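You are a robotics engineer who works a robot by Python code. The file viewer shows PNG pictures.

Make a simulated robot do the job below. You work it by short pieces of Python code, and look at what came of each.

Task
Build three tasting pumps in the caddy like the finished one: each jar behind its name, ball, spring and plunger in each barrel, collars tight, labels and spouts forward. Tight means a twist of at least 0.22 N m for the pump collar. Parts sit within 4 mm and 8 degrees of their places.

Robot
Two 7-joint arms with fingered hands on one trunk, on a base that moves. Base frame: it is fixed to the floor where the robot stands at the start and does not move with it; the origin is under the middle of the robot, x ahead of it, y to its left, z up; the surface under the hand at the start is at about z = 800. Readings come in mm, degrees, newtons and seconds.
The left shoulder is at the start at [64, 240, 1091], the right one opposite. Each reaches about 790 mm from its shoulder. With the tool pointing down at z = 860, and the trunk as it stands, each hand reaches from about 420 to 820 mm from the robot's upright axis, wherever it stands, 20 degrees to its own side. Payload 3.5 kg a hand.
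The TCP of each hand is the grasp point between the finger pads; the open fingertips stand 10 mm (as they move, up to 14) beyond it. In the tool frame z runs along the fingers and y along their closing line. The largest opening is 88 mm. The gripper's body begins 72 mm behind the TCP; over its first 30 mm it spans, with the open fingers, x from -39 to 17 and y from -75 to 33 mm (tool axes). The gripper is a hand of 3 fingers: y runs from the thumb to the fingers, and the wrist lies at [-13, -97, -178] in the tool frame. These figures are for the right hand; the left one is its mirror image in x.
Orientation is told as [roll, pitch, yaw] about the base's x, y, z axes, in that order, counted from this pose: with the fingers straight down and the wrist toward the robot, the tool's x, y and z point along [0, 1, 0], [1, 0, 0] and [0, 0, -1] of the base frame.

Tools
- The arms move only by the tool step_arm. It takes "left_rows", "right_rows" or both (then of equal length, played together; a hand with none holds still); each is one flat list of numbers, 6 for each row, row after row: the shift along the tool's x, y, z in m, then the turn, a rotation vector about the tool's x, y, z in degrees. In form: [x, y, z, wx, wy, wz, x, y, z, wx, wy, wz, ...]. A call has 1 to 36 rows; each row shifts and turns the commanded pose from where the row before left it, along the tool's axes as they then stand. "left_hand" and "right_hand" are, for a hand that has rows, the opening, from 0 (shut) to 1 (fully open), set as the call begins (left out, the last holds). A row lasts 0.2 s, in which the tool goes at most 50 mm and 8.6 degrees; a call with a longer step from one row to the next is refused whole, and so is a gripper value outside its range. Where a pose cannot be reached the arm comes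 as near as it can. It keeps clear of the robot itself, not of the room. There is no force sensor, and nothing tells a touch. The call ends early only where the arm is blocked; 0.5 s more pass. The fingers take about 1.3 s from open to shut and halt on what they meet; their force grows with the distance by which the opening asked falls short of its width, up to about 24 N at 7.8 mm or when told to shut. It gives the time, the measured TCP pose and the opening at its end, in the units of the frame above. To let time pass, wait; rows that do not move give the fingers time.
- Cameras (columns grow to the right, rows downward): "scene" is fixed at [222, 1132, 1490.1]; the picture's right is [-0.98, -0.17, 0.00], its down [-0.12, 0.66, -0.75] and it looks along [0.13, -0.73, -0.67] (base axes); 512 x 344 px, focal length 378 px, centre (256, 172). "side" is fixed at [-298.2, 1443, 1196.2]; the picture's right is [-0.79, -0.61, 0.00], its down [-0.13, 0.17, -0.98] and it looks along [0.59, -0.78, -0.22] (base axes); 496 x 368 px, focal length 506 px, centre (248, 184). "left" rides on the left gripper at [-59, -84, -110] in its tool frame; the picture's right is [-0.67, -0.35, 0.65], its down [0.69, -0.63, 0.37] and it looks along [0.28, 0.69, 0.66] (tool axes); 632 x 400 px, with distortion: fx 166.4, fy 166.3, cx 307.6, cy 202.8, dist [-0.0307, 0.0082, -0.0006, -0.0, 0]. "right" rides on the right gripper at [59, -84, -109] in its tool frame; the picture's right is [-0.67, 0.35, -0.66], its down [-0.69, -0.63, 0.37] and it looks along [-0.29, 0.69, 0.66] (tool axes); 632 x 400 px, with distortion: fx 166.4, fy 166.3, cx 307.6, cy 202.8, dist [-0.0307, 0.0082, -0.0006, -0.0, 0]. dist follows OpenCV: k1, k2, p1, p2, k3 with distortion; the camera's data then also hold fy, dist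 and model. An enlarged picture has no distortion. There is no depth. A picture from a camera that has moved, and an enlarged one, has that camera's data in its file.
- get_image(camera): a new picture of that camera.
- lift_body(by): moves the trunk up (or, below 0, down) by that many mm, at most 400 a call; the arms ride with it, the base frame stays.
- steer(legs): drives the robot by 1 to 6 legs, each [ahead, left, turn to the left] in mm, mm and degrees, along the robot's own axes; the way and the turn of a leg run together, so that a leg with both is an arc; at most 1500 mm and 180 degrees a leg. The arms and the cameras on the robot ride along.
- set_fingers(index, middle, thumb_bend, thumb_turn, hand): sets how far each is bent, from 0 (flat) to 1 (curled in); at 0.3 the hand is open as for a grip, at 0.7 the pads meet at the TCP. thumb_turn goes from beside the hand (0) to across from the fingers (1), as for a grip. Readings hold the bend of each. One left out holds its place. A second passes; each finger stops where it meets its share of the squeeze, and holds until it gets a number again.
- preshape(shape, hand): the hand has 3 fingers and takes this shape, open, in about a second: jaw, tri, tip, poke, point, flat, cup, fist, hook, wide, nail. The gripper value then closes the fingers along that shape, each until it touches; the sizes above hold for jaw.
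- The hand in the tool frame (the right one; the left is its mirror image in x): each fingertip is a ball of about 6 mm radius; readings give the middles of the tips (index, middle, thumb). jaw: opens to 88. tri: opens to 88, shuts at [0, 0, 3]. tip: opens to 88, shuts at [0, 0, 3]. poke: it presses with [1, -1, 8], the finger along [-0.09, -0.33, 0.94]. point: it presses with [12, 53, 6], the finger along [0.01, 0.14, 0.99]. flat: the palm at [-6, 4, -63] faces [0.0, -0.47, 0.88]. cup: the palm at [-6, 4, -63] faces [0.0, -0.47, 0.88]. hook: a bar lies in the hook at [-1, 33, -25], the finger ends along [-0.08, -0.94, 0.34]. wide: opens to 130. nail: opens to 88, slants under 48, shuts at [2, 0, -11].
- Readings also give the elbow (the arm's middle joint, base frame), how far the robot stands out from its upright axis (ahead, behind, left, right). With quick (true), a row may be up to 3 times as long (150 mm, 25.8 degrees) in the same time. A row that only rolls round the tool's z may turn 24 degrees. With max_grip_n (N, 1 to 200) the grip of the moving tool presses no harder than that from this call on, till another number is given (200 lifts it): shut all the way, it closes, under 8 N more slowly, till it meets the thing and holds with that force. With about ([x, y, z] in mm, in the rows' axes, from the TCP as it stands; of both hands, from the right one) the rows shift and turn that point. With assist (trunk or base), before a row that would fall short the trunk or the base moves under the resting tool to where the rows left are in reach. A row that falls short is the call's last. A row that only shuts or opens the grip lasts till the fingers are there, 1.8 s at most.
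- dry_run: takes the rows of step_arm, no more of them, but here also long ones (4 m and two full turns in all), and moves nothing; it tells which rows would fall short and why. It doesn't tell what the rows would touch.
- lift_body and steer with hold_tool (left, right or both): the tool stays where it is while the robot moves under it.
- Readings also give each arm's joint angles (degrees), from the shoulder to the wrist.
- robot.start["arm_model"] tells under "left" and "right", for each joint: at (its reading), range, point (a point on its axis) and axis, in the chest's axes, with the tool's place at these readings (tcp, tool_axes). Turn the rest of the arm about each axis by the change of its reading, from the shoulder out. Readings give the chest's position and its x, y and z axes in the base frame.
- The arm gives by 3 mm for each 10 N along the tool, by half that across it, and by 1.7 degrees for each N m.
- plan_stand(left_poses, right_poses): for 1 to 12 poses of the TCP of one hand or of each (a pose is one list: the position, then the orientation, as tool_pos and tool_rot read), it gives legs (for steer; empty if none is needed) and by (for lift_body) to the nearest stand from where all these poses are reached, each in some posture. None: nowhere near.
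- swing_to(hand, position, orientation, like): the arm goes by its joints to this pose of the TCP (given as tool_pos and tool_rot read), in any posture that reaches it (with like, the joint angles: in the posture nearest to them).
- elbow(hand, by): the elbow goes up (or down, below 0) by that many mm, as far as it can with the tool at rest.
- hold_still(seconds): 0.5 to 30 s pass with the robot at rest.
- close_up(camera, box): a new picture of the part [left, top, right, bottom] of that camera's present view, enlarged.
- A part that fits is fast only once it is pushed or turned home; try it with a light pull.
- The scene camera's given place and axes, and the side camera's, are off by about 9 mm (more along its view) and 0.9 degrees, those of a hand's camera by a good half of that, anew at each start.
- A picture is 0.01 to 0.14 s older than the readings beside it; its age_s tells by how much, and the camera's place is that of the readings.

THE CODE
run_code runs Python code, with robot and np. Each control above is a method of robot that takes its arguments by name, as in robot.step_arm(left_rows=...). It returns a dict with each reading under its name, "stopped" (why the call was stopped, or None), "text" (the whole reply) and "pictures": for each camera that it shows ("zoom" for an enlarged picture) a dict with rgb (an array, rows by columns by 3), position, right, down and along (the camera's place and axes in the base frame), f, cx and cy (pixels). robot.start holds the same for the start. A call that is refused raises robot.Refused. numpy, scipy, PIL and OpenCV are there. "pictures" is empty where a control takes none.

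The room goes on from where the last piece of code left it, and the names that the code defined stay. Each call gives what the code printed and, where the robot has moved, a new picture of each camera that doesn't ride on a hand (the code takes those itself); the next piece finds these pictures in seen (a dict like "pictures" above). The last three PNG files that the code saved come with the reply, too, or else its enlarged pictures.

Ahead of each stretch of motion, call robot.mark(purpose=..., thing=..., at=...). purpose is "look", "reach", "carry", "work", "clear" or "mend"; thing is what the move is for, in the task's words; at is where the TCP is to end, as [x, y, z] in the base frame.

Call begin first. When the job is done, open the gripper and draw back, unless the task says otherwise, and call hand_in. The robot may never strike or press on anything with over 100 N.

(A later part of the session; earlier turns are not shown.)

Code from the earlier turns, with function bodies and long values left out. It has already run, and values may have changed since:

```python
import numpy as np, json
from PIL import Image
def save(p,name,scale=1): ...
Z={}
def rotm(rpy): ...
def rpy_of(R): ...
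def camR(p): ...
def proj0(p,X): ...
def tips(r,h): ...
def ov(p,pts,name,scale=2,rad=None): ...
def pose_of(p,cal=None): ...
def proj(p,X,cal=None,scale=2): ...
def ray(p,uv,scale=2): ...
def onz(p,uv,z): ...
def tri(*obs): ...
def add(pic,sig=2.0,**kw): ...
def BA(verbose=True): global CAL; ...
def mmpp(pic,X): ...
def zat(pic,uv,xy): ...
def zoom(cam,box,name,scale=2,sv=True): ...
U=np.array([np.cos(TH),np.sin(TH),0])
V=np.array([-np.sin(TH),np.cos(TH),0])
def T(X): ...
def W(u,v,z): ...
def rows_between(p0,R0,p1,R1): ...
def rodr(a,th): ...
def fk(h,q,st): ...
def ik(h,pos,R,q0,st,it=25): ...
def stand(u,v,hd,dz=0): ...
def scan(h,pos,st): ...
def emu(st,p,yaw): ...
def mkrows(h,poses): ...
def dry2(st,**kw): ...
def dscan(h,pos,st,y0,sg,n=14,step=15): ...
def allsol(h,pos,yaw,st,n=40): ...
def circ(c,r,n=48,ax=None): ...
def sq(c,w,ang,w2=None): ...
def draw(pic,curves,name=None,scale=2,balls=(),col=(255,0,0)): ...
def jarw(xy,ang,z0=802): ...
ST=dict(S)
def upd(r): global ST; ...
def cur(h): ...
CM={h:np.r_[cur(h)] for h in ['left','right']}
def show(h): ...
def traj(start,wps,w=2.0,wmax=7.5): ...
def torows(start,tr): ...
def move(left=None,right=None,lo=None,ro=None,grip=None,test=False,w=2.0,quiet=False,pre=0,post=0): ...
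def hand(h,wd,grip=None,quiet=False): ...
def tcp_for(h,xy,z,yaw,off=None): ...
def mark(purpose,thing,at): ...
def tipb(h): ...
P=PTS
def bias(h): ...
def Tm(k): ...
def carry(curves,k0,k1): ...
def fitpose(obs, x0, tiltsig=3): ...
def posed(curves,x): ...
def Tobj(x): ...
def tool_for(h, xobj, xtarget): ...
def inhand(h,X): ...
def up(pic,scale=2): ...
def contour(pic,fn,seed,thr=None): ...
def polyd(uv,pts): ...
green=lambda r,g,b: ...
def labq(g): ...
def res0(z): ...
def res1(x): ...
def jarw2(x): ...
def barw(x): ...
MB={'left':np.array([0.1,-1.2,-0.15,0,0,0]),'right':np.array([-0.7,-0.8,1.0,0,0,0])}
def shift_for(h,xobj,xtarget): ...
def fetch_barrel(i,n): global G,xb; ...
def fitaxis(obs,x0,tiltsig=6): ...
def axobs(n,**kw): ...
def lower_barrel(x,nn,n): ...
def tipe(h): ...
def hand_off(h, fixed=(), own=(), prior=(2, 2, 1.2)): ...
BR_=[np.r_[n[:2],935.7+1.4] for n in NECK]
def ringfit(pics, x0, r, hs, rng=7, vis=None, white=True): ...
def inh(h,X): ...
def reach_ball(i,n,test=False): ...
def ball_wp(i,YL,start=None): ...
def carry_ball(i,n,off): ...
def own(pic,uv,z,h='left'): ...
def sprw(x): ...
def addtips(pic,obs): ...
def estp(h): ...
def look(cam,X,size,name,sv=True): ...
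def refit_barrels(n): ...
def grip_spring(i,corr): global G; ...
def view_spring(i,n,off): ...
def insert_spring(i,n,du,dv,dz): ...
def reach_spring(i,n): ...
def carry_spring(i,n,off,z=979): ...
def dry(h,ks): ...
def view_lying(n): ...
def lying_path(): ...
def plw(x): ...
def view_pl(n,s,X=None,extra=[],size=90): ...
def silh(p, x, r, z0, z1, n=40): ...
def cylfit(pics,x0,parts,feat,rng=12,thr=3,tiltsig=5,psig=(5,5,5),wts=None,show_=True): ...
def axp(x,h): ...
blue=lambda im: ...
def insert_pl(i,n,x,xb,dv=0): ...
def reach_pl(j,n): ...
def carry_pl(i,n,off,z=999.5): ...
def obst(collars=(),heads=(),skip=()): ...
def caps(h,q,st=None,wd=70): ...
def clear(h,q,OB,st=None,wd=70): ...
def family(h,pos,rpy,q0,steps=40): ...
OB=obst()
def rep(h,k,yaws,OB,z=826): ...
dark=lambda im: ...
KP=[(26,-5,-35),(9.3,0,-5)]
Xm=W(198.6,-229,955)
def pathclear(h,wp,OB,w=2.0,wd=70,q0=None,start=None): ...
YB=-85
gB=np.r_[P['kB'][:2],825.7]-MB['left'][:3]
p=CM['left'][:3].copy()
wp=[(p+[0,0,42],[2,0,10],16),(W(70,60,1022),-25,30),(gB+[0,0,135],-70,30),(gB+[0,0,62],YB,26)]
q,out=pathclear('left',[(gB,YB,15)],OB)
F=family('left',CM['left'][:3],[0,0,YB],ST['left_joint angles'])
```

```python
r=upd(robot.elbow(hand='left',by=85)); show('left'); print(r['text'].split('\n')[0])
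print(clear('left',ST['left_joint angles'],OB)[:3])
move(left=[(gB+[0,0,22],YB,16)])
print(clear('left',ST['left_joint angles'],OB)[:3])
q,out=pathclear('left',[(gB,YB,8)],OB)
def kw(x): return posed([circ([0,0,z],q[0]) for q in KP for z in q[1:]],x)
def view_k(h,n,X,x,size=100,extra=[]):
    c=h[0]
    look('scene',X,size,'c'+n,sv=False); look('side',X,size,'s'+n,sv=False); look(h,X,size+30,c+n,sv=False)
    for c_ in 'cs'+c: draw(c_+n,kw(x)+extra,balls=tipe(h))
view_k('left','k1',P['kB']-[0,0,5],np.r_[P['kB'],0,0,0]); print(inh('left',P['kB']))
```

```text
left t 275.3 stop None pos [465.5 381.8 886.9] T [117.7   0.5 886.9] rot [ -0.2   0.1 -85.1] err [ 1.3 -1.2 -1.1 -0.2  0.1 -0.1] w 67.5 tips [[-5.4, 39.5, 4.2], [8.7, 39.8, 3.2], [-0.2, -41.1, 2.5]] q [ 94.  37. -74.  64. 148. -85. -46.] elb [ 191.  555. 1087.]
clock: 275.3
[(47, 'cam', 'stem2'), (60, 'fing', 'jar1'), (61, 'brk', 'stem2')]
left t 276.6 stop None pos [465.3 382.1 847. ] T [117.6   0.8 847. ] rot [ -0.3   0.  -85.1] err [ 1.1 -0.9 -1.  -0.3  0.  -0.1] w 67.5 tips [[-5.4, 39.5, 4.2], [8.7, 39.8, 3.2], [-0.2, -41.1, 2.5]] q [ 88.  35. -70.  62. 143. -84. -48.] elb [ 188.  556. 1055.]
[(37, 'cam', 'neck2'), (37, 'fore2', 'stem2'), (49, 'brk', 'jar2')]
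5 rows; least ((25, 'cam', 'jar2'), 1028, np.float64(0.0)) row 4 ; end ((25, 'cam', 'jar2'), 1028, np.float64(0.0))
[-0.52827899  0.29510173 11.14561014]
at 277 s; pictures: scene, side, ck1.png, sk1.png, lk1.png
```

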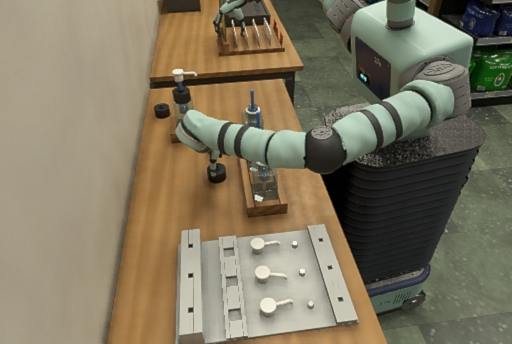

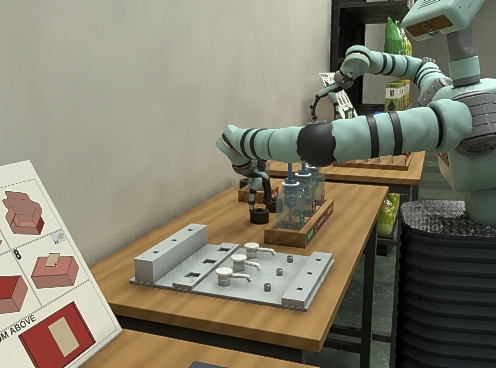

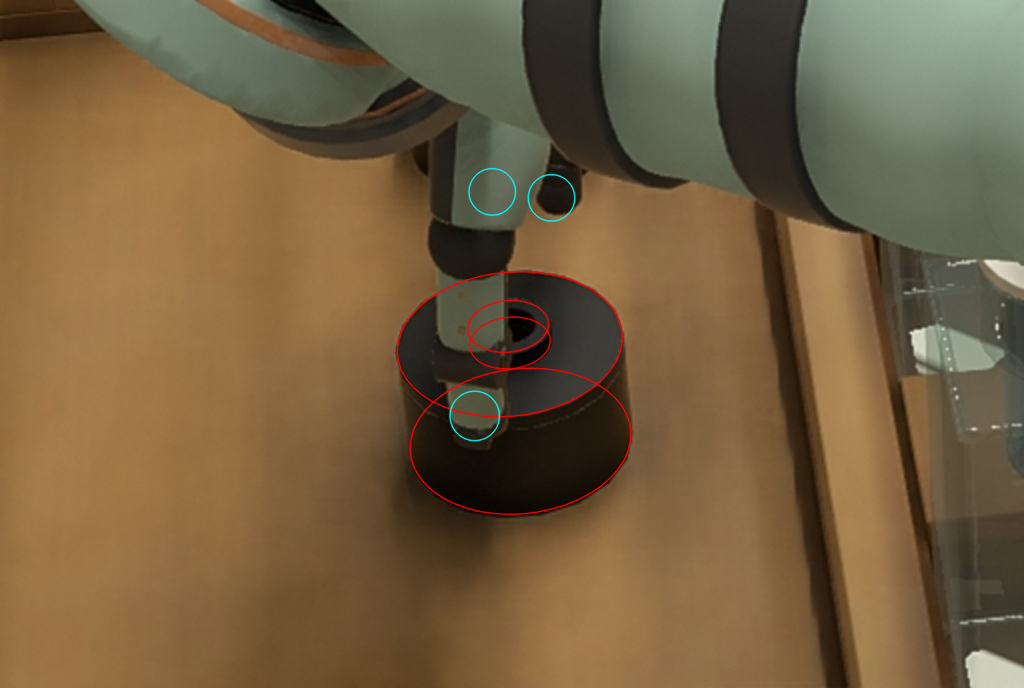

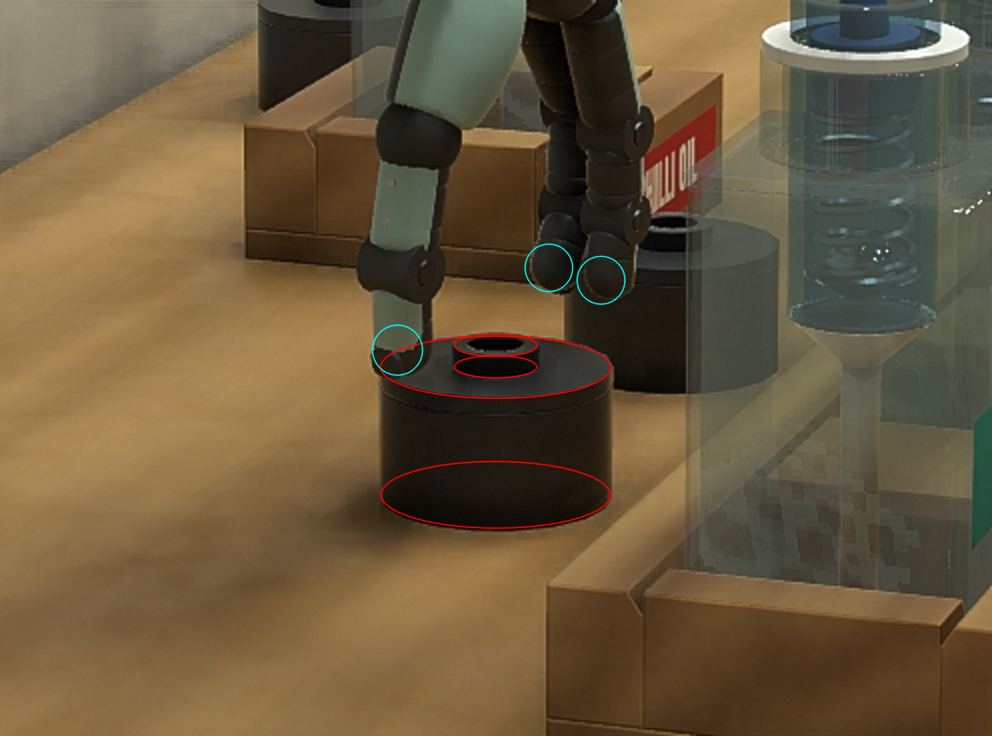

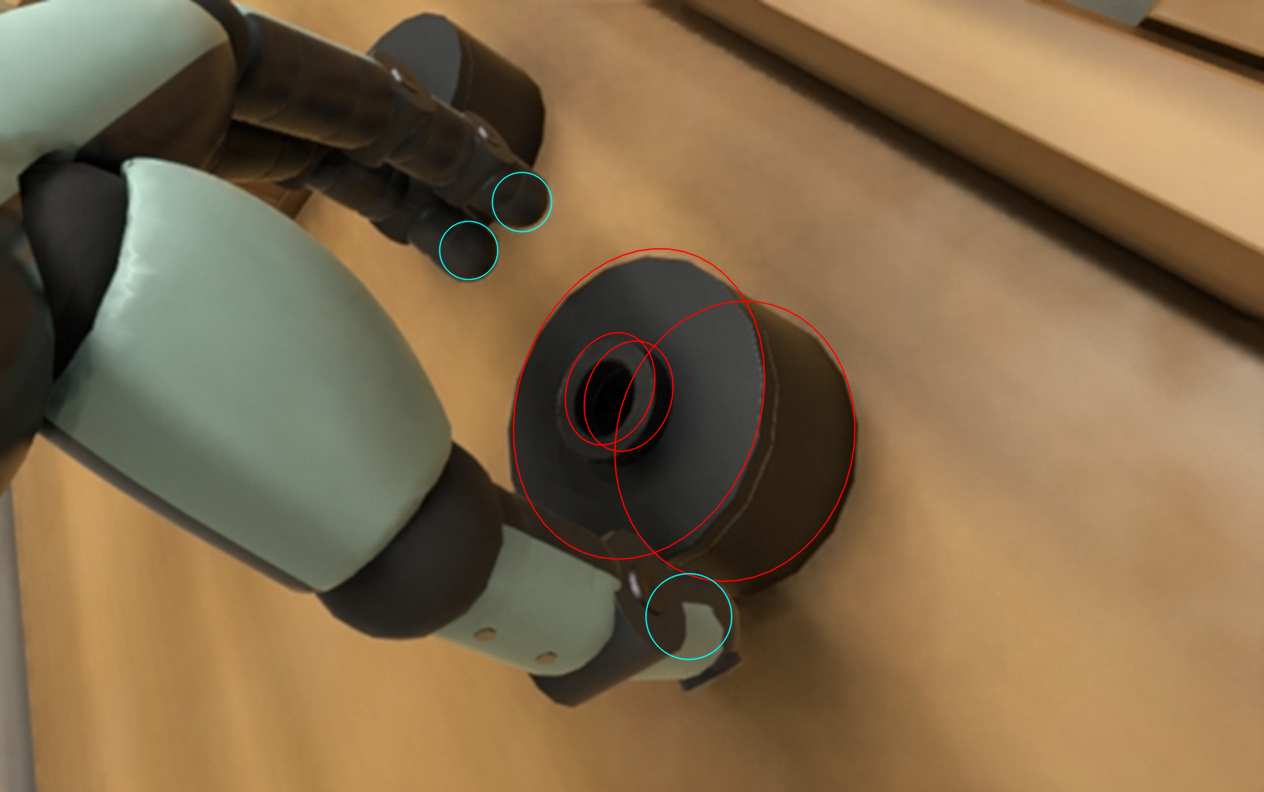

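```python
move(left=[(gB+[0,0,0.5],YB,8)],w=1.5)
print(clear('left',ST['left_joint angles'],OB)[:3])
hand('left',43.5,grip=14); print(ST['left_bend'])
G=estp('left')
view_k('left','k2',P['kB']-[0,0,5],np.r_[P['kB'],0,0,0]); print(inh('left',P['kB']))
```

```text
left t 277.9 stop None pos [465.9 382.3 825.5] T [118.2   0.9 825.5] rot [ -0.3   0.  -85.1] err [ 1.7 -0.7 -1.  -0.3  0.  -0.1] w 67.5 tips [[-5.4, 39.5, 4.2], [8.7, 39.8, 3.2], [-0.2, -41.1, 2.5]] q [ 86.  33. -70.  60. 141. -84. -50.] elb [ 193.  545. 1043.]
[(27, 'cam', 'jar2'), (27, 'fore2', 'stem2'), (37, 'brk', 'jar2')]
left t 279.2 stop None pos [465.9 382.2 825.8] T [118.2   0.8 825.8] rot [ -0.3   0.1 -85.1] err [ 1.7 -0.8 -0.7 -0.3  0.1 -0.1] w 43.4 tips [[-4.3, 29.1, 4.4], [9.4, 28.0, 2.9], [1.0, -28.1, 3.3]] q [ 86.  33. -70.  60. 141. -84. -50.] elb [ 193.  545. 1043.]
[0.49, 0.5, 0.51, 1.0]
[ -1.28979511   0.12484955 -10.11643864]
at 279 s; pictures: scene, side, ck2.png, sk2.png, lk2.png
```

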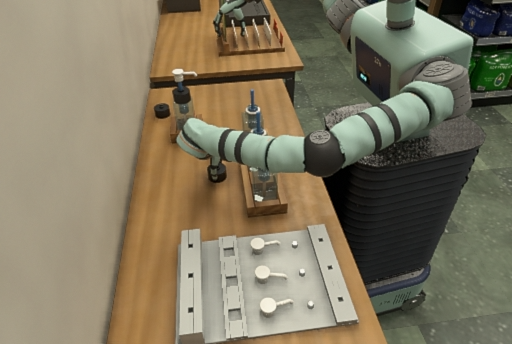

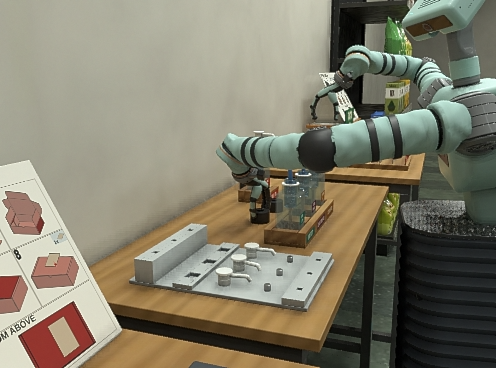

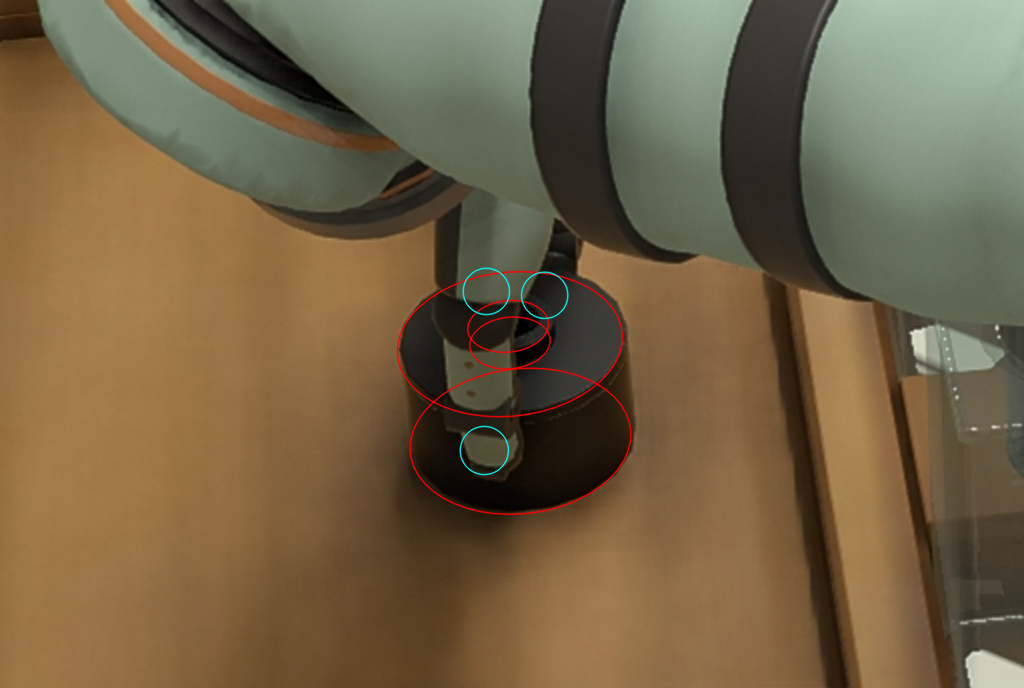

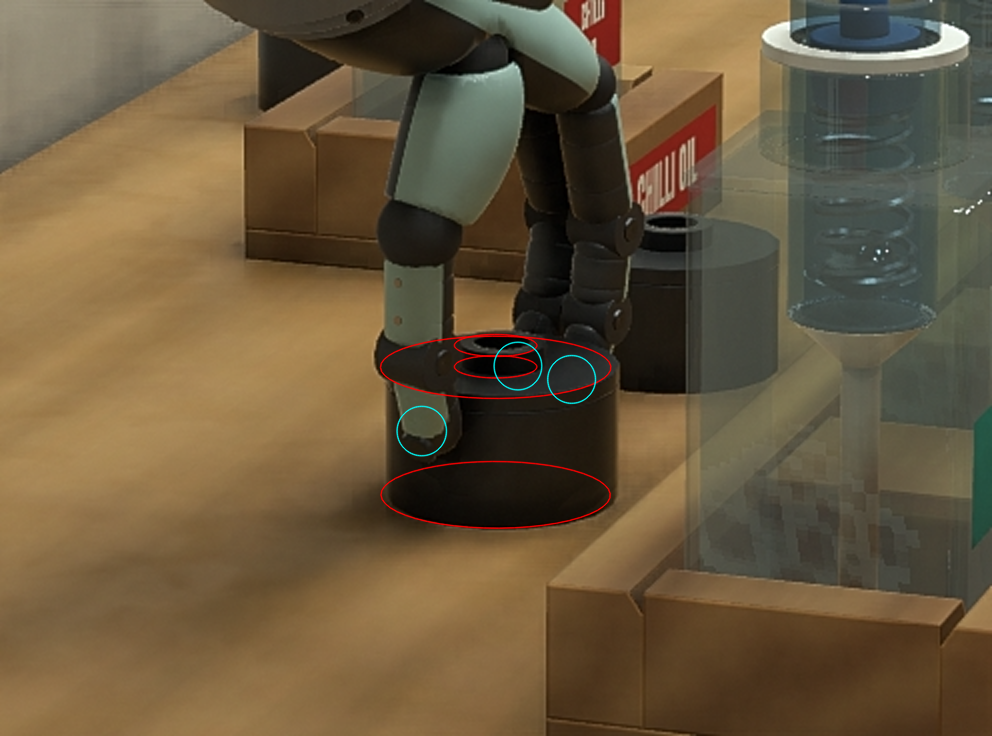

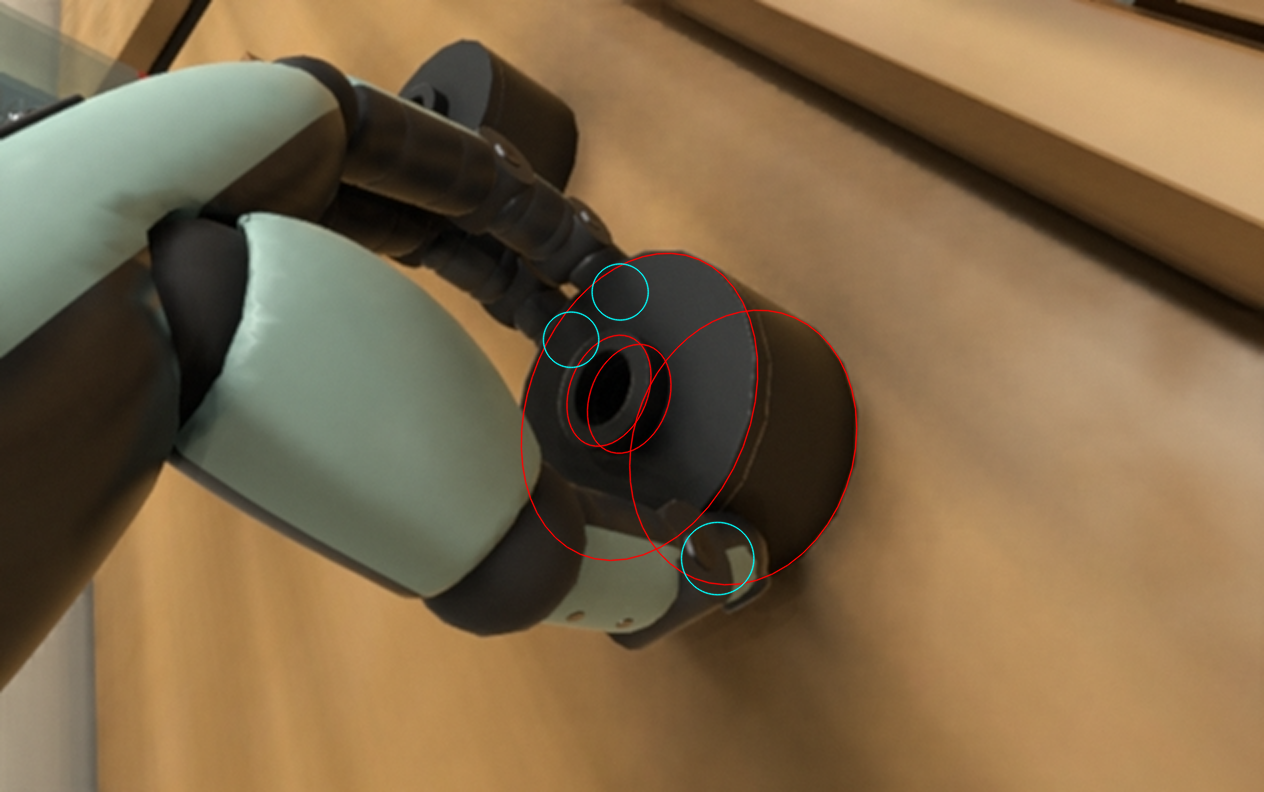

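```python
def dryw(h,wp,n=5):
    ks=[np.r_[np.array(w[0],float),([0,0,w[1]] if np.isscalar(w[1]) else w[1])] for w in wp]
    return robot.dry_run(**{h+'_rows':torows(CM[h],np.array(ks))})['text'].split('\n')[0][:170]
b=BR_[2]; p=CM['left'][:3].copy()
for Y0 in (60,75,90,100):
    e=np.r_[b[:2],1029]-MB['left'][:3]
    wp=[(p+[0,0,14],YB,8),(p+[0,0,105],YB,26),(W(105,25,1000),-50,30,8.3),(W(65,70,1040),5,30,8.3),(e+[0,0,12],Y0,30,8.3),(e,Y0,6)]
    more=[(e-[0,0,75],Y0)]+[(e-[0,0,78],y) for y in np.linspace(Y0,-110,8)[1:]]
    print(Y0,dryw('left',wp+more)); q,out=pathclear('left',wp,OB,wd=50)
```

```text
60 every row is in reach
27 rows; least ((27, 'cam', 'jar2'), 1039, np.float64(0.0)) row 0 ; end ((27, 'fing', 'stem2'), 1286, np.float64(0.0))
75 every row is in reach
29 rows; least ((27, 'cam', 'jar2'), 1039, np.float64(0.0)) row 0 ; end ((27, 'fing', 'stem2'), 1320, np.float64(0.0))
90 every row is in reach
31 rows; least ((27, 'cam', 'jar2'), 1039, np.float64(0.0)) row 0 ; end ((27, 'fing', 'stem2'), 1342, np.float64(0.0))
100 every row is in reach
32 rows; least ((27, 'cam', 'jar2'), 1039, np.float64(0.0)) row 0 ; end ((27, 'fing', 'stem2'), 1357, np.float64(0.0))
at 279 s; pictures: scene, side
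```

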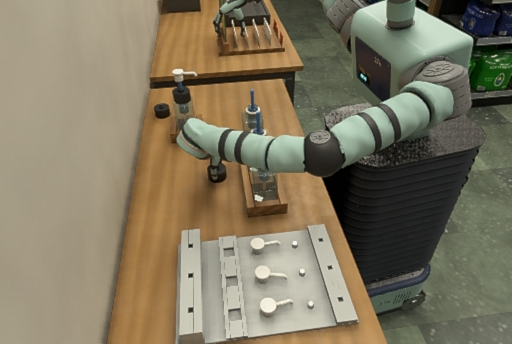

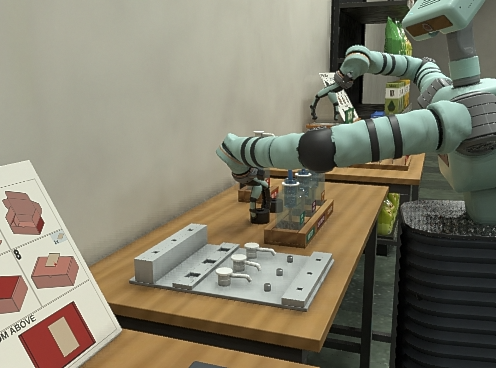

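```python
Y0=90
e=np.r_[b[:2],1029]-MB['left'][:3]; mark('carry','pump collar',e-[0,0,77])
wp=[(p+[0,0,14],YB,8),(p+[0,0,105],YB,26),(W(105,25,1000),-50,30,8.3),(W(65,70,1040),5,30,8.3),(e+[0,0,12],Y0,30,8.3),(e,Y0,6)]
move(left=wp,post=1)
def kin(h,zb=-10.3,off=(0,0)):
    k=estp(h); return np.r_[k[:3]+rotm(k[3:])@[off[0],off[1],zb],0,0,0]
def meas_k(h,i,n):
    c=h[0]; X=np.r_[BR_[i][:2],995]
    look('scene',X,120,'c'+n,sv=False); look('side',X,120,'s'+n,sv=False); look(h,X+[0,0,10],130,c+n,sv=False)
    xk=cylfit(['c'+n,'s'+n,c+n],kin(h),KP[:1],dark,rng=10,thr=5,tiltsig=3,psig=(3,3,3),show_=False)
    xs=cylfit(['c'+n,'s'+n],np.r_[BR_[i][:2],1000,0,0,0],[(4.7,-0.5,-50)],blue,rng=10,tiltsig=2,psig=(3,3,1),show_=False)
    for c_ in 'cs'+c: draw(c_+n,kw(xk)+posed([circ([0,0,-0.5],4.7),circ([0,0,-50],4.7)],xs))
    print('hole',T(axp(xk,-8)),'stem top',T(xs[:3]),'barrel',T(BR_[i]),'in hand',inh(h,xk[:3]).round(1))
    return xk,xs
xk,xs=meas_k('left',2,'k3')
```

```text
left t 285.9 stop None pos [ 319.8  457.2 1029.1] T [   0.1  114.9 1029.1] rot [-0.1 -0.1 89.8] err [-0.3  0.1 -0.2 -0.1 -0.1 -0.2] w 44.8 tips [[-4.9, 29.1, 3.2], [8.4, 26.9, 2.9], [-0.4, -28.4, 2.6]] q [ 153.   48. -126.  113.  139. -100.  169.] elb [  92.  500. 1347.]
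fit [   0.8  114.6 1038.6] [-0.6 -0.8] n {'ck3': 86, 'sk3': 75, 'lk3': 13} med 0.53 dil [1.6 0.5 2.6]
fit [  3.6 115.  998.6] [-1.4  2. ] n {'ck3': 40, 'sk3': 68} med 0.38 dil [0.4 0.7]
hole [   0.9  114.5 1030.6] stem top [  3.6 115.  998.6] barrel [  0.9 113.9 938.2] in hand [-0.3  0.1 -9.9]
at 286 s; pictures: scene, side, ck3.png, sk3.png, lk3.png
```

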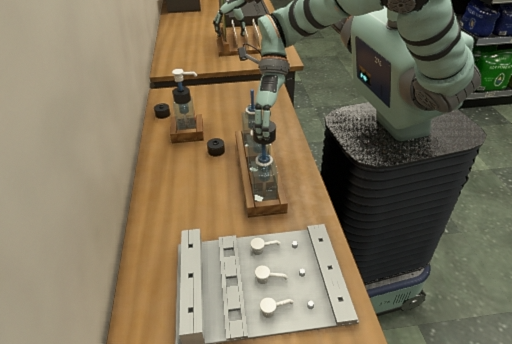

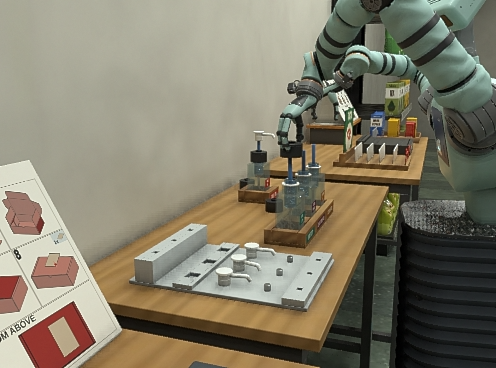

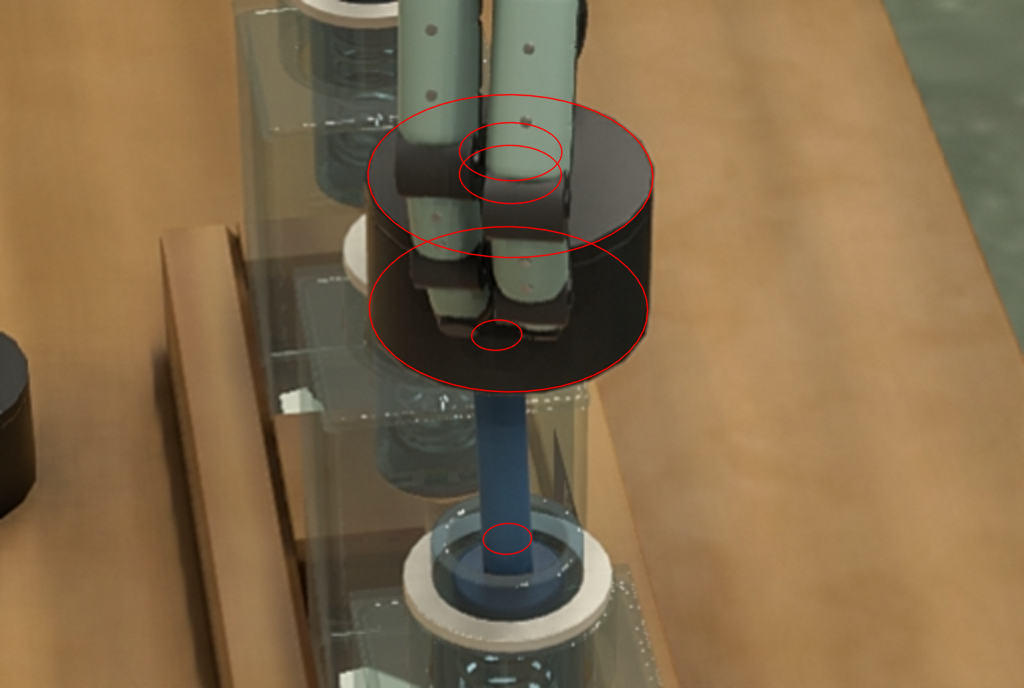

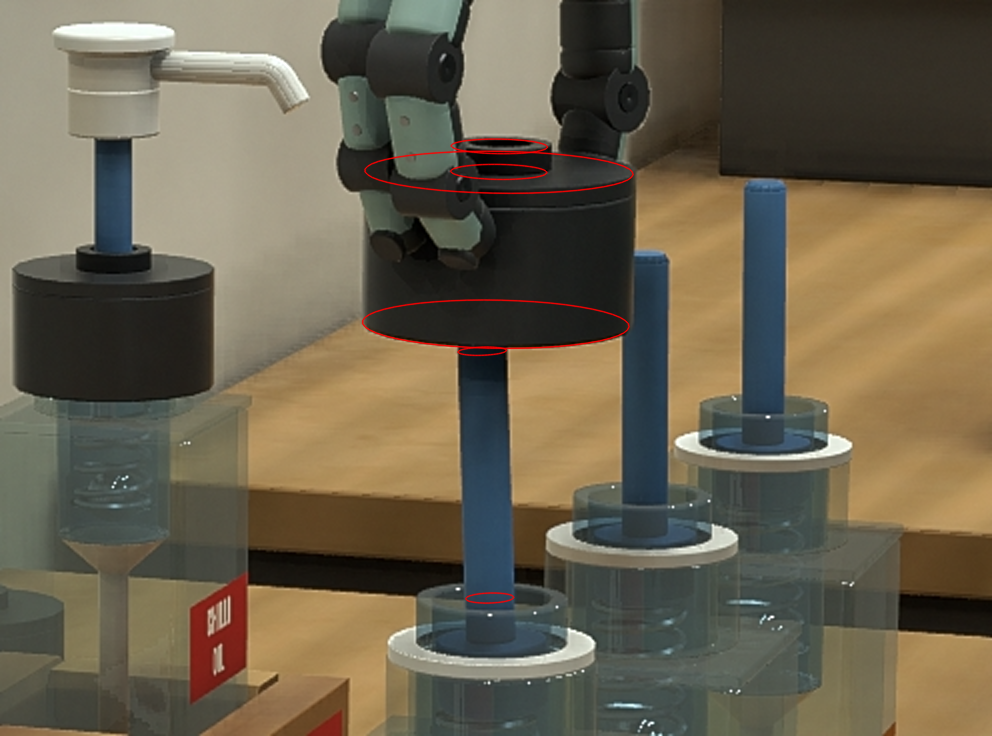

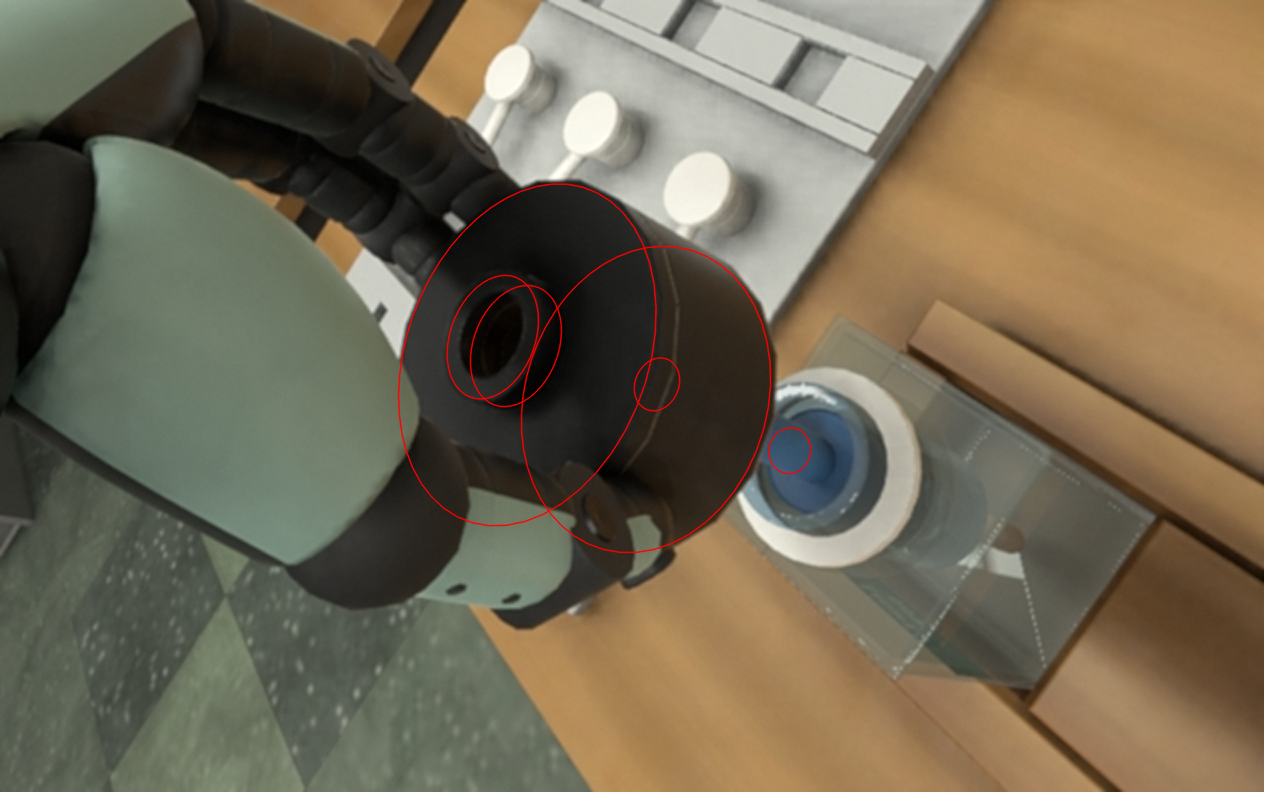

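```python
xs2=cylfit(['cA','sa'],xs,[(4.7,-0.5,-50)],blue,rng=5,tiltsig=3,psig=(3,3,1),show_=False)
for p_ in ['cA','sa']:
    draw(p_,posed([circ([0,0,-0.5],4.7),circ([0,0,-50],4.7)],xs2),'t_'+p_,scale=8)
    uv=proj(Z[p_],xs2[:3]-[0,0,25],scale=8)[0].astype(int); Image.open('t_'+p_+'.png').crop((uv[0]-250,uv[1]-330,uv[0]+250,uv[1]+400)).save('t_'+p_+'.png')
xk2=cylfit(['ck3','sk3'],xk,KP,dark,rng=6,thr=3,tiltsig=3,psig=(3,3,3),show_=False); print(T(axp(xk2,-8)))
```

```text
fit [   3.6  115.  1001. ] [-1.   2.3] n {'cA': 67, 'sa': 70} med 0.26 dil [-0.2  0.1]
fit [   0.8  114.8 1038.7] [-0.7 -0.8] n {'ck3': 93, 'sk3': 83} med 0.63 dil [1.6 0.8]
[   0.9  114.7 1030.7]
at 286 s; pictures: t_cA.png, t_sa.png
```

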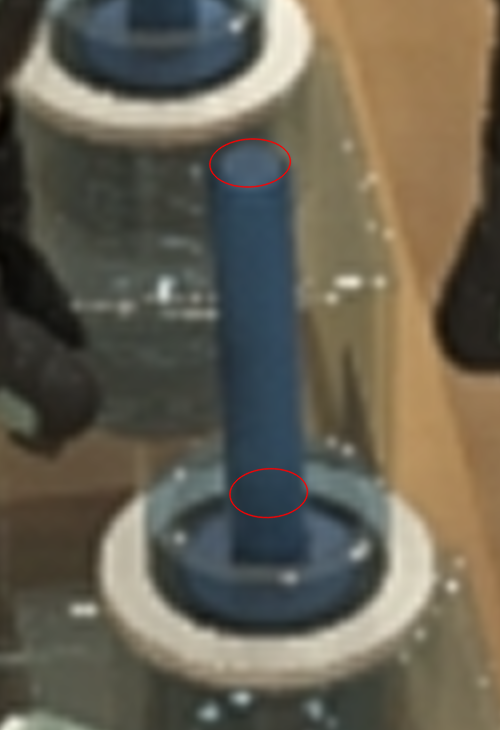

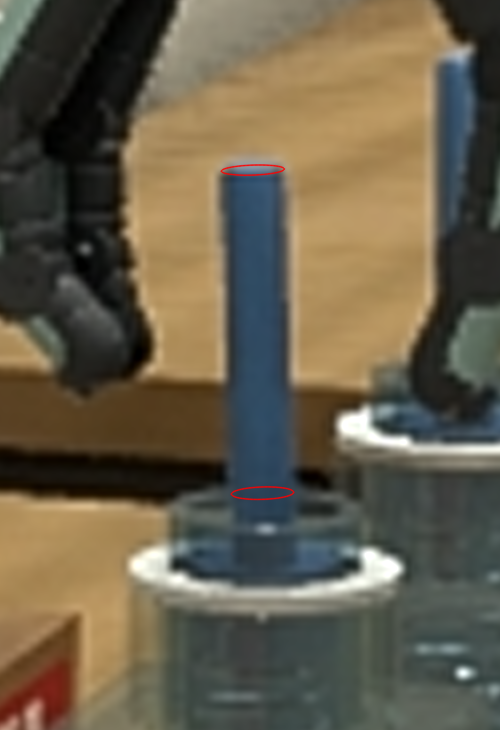

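```python
p=CM['left'][:3]+2.7*U+0.6*V
move(left=[(p-[0,0,10],Y0,8),(p-[0,0,24],Y0,8),(p-[0,0,42],Y0,4.5)],w=1.3)
X=np.r_[BR_[2][:2],975]
look('scene',X,120,'ck4'); look('side',X,120,'sk4'); look('left',X+[0,0,10],130,'lk4')
```

```text
left t 287.8 stop None pos [324.  458.  987.1] T [  4.4 114.4 987.1] rot [-0.1 -0.1 89.8] err [ 1.4 -0.5 -0.2 -0.1 -0.1 -0.2] w 44.8 tips [[-4.9, 29.1, 3.2], [8.4, 26.9, 2.9], [-0.4, -28.4, 2.6]] q [ 148.   46. -126.  115.  133.  -95.  172.] elb [ 113.  499. 1331.]
at 288 s; pictures: scene, side, ck4.png, sk4.png, lk4.png
```

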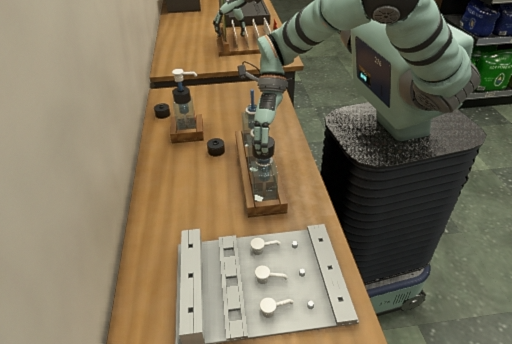

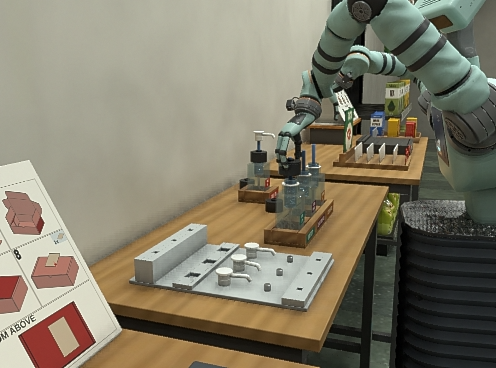

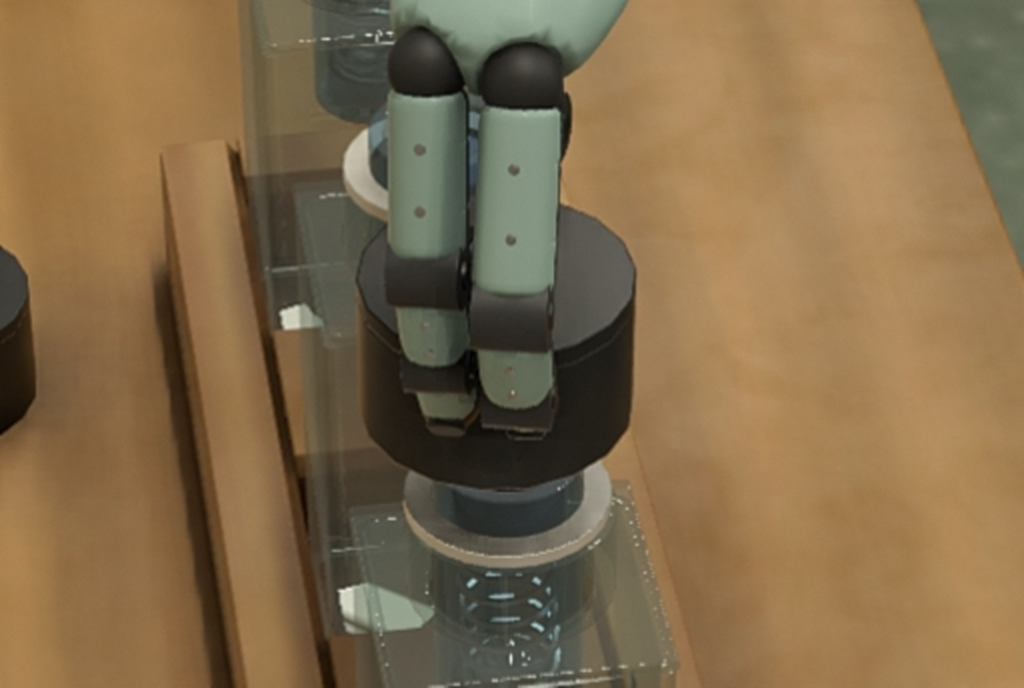

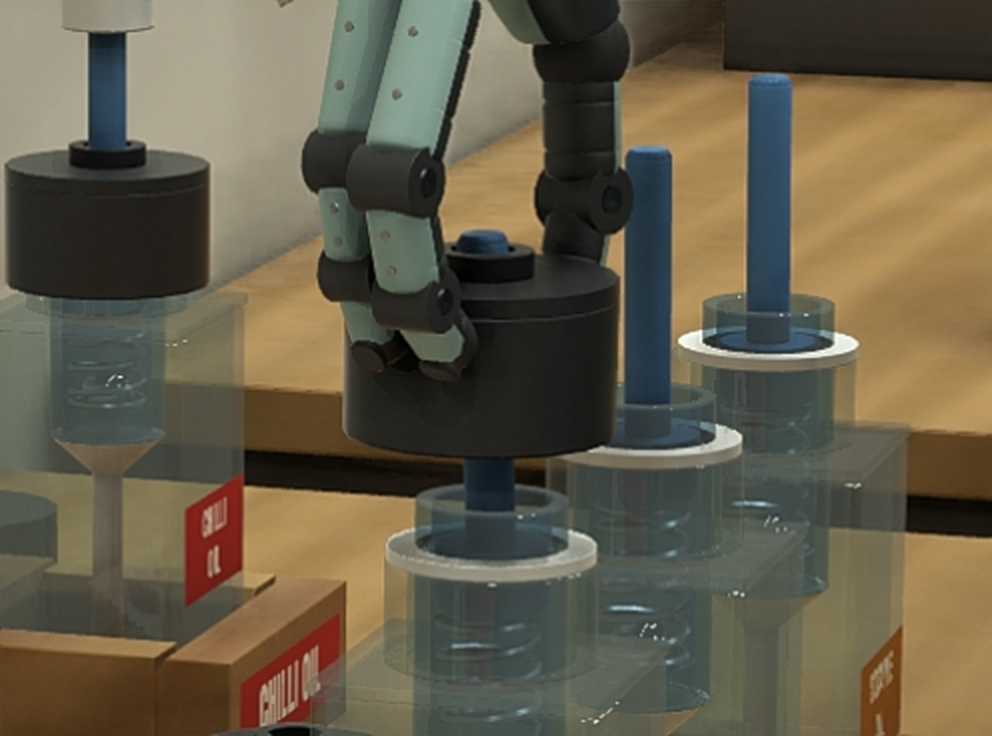

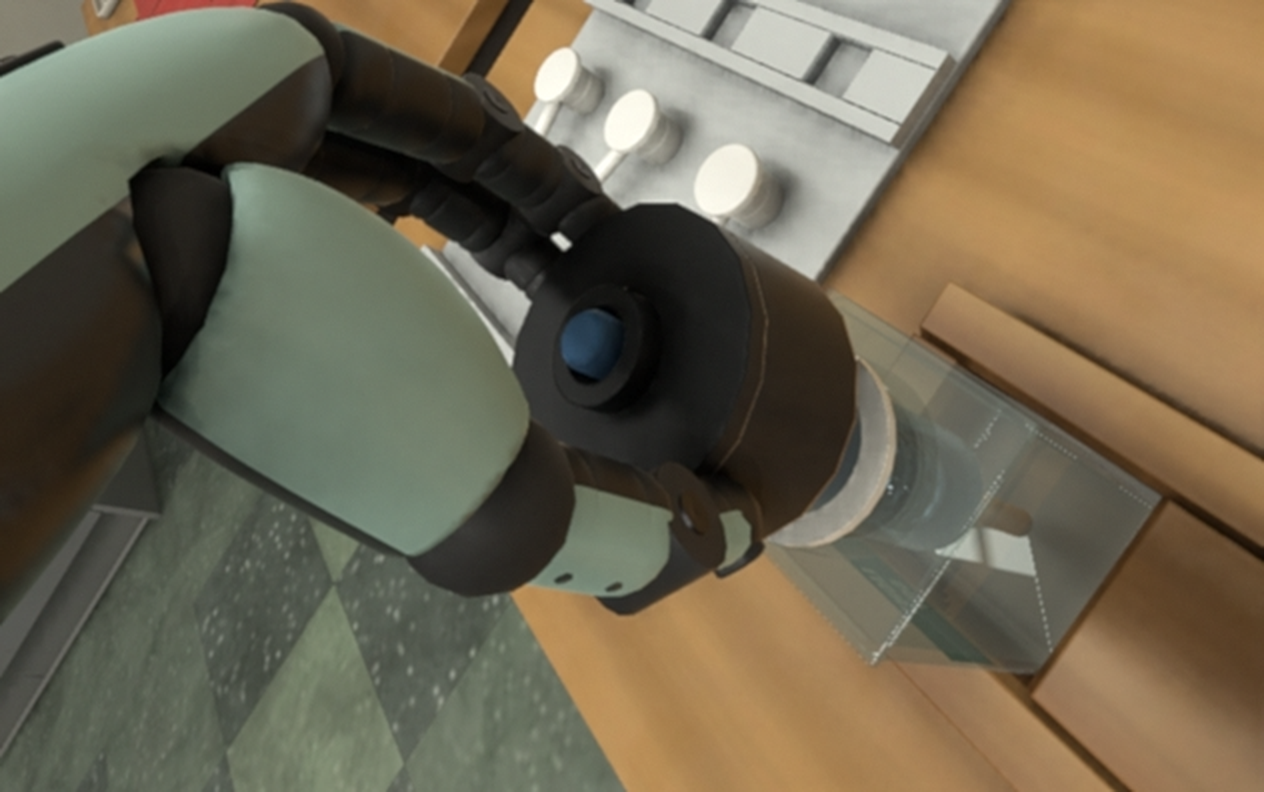

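```python
xk=cylfit(['ck4','sk4'],kin('left',-9.9),KP,dark,rng=8,thr=3,tiltsig=2,psig=(3,3,3),show_=False)
tg=BR_[2]+0.4*U; d=tg-axp(xk,-30); d[2]=0; print(T(axp(xk,-35)),d)
p=CM['left'][:3]+d; dz=axp(xk,-35)[2]-929.5
move(left=[(p-[0,0,15],Y0,6),(p-[0,0,dz],Y0,4.5)],w=1.3)
def meas_seat(h,i,n,zb=-9.9,show=True):
    c=h[0]; X=np.r_[BR_[i][:2],950]
    look('scene',X,120,'c'+n,sv=False); look('side',X,120,'s'+n,sv=False); look(h,X,130,c+n,sv=False)
    xk=cylfit(['c'+n,'s'+n],kin(h,zb),KP,dark,rng=10,thr=3,tiltsig=2,psig=(3,3,3),show_=False)
    if show:
        for c_ in 'cs'+c: draw(c_+n,kw(xk),balls=tipe(h))
    print('bottom',T(axp(xk,-35)),'in hand',inh(h,xk[:3]).round(1)); return xk
xk=meas_seat('left',2,'k5')
```

```text
fit [  3.2 115.5 997.6] [-0.6 -0.8] n {'ck4': 90, 'sk4': 88} med 0.82 dil [0.4 1.5]
[  3.6 115.  962.6] [-1.80049893 -1.86597819  0.        ]
left t 289.8 stop None pos [320.6 457.1 955.7] T [  0.8 114.6 955.7] rot [-0.1 -0.1 89.8] err [-0.2  0.5  1.5 -0.1 -0.1 -0.2] w 44.8 tips [[-4.9, 29.1, 3.2], [8.4, 26.9, 2.9], [1.4, -28.6, 3.1]] q [ 146.   42. -130.  116.  128.  -88.  173.] elb [ 130.  491. 1325.]
fit [  1.4 115.5 965. ] [-0.7 -0.1] n {'ck5': 96, 'sk5': 89} med 0.52 dil [0.6 1. ]
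bottom [  1.3 115.1 930. ] in hand [  0.1   1.2 -10.5]
at 290 s; pictures: scene, side, ck5.png, sk5.png, lk5.png
```

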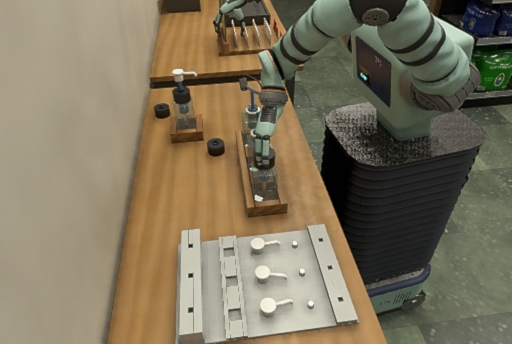

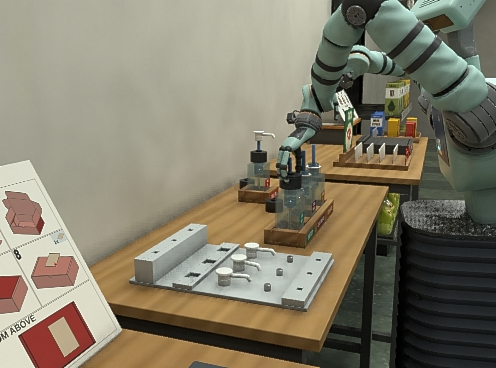

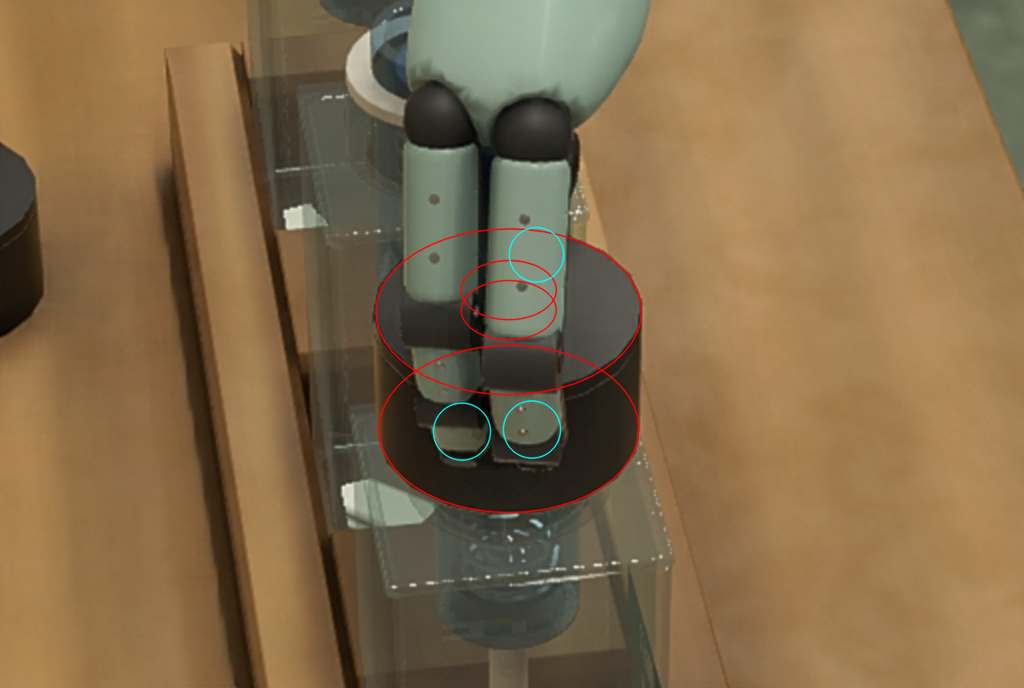

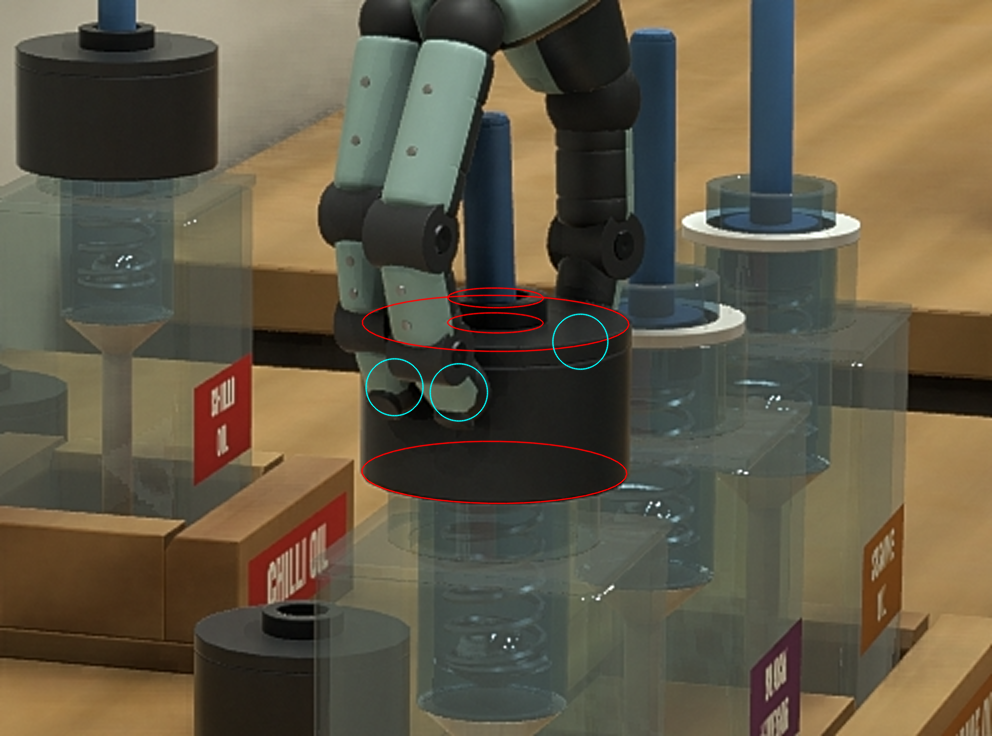

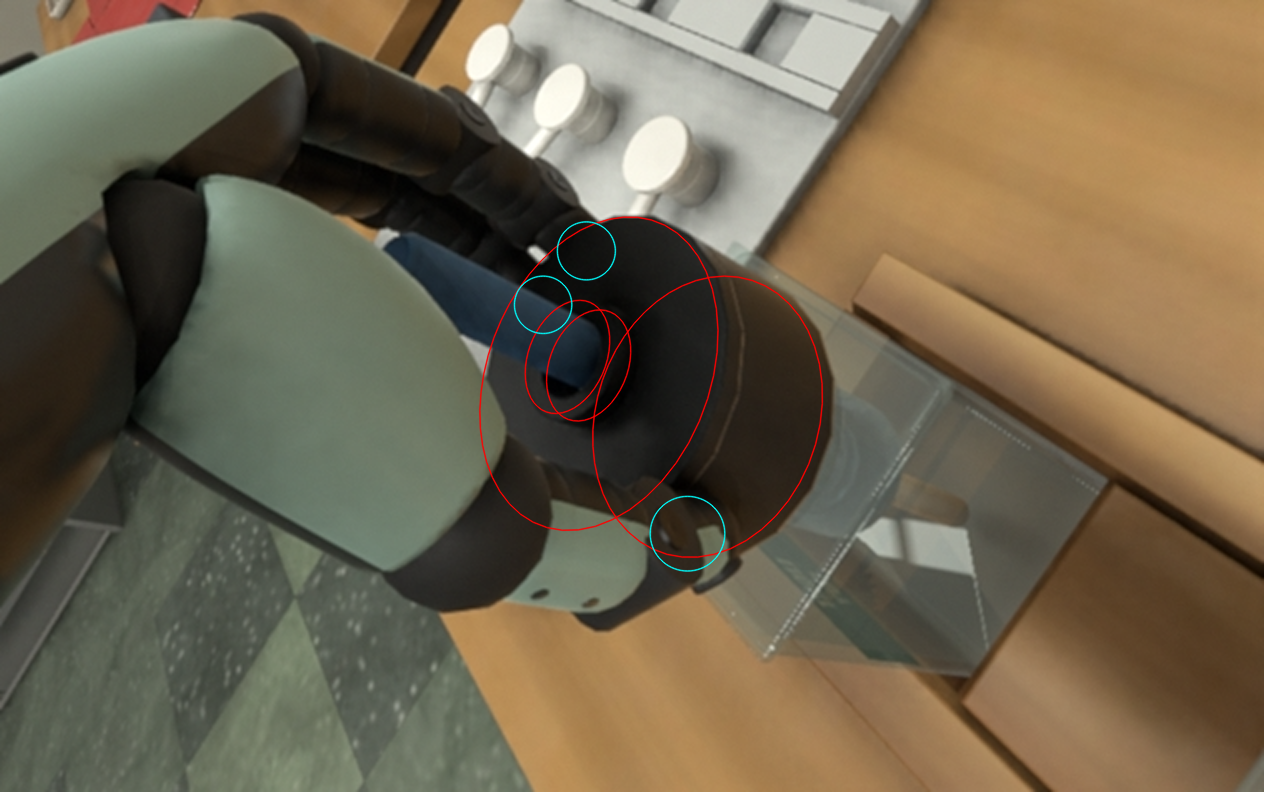

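```python
mark('work','pump collar',CM['left'][:3]-[0,0,7])
p=CM['left'][:3].copy()
move(left=[(p-[0,0,3],Y0,2)],w=1)
xk=meas_seat('left',2,'k6')
```

```text
left t 290.6 stop None pos [320.4 456.4 953.4] T [  0.5 114.  953.4] rot [-0.1 -0.1 89.8] err [-0.4 -0.2  2.2 -0.1 -0.1 -0.2] w 44.7 tips [[-4.9, 29.1, 3.2], [8.4, 26.9, 2.9], [1.4, -28.6, 3.1]] q [ 147.   41. -131.  116.  129.  -87.  172.] elb [ 130.  490. 1322.]
fit [  1.1 115.2 965.1] [-0.7 -0.4] n {'ck6': 97, 'sk6': 81} med 0.38 dil [0.9 0.8]
bottom [  1.2 114.7 930.1] in hand [  0.2   0.7 -13. ]
at 291 s; pictures: scene, side, ck6.png, sk6.png, lk6.png
```

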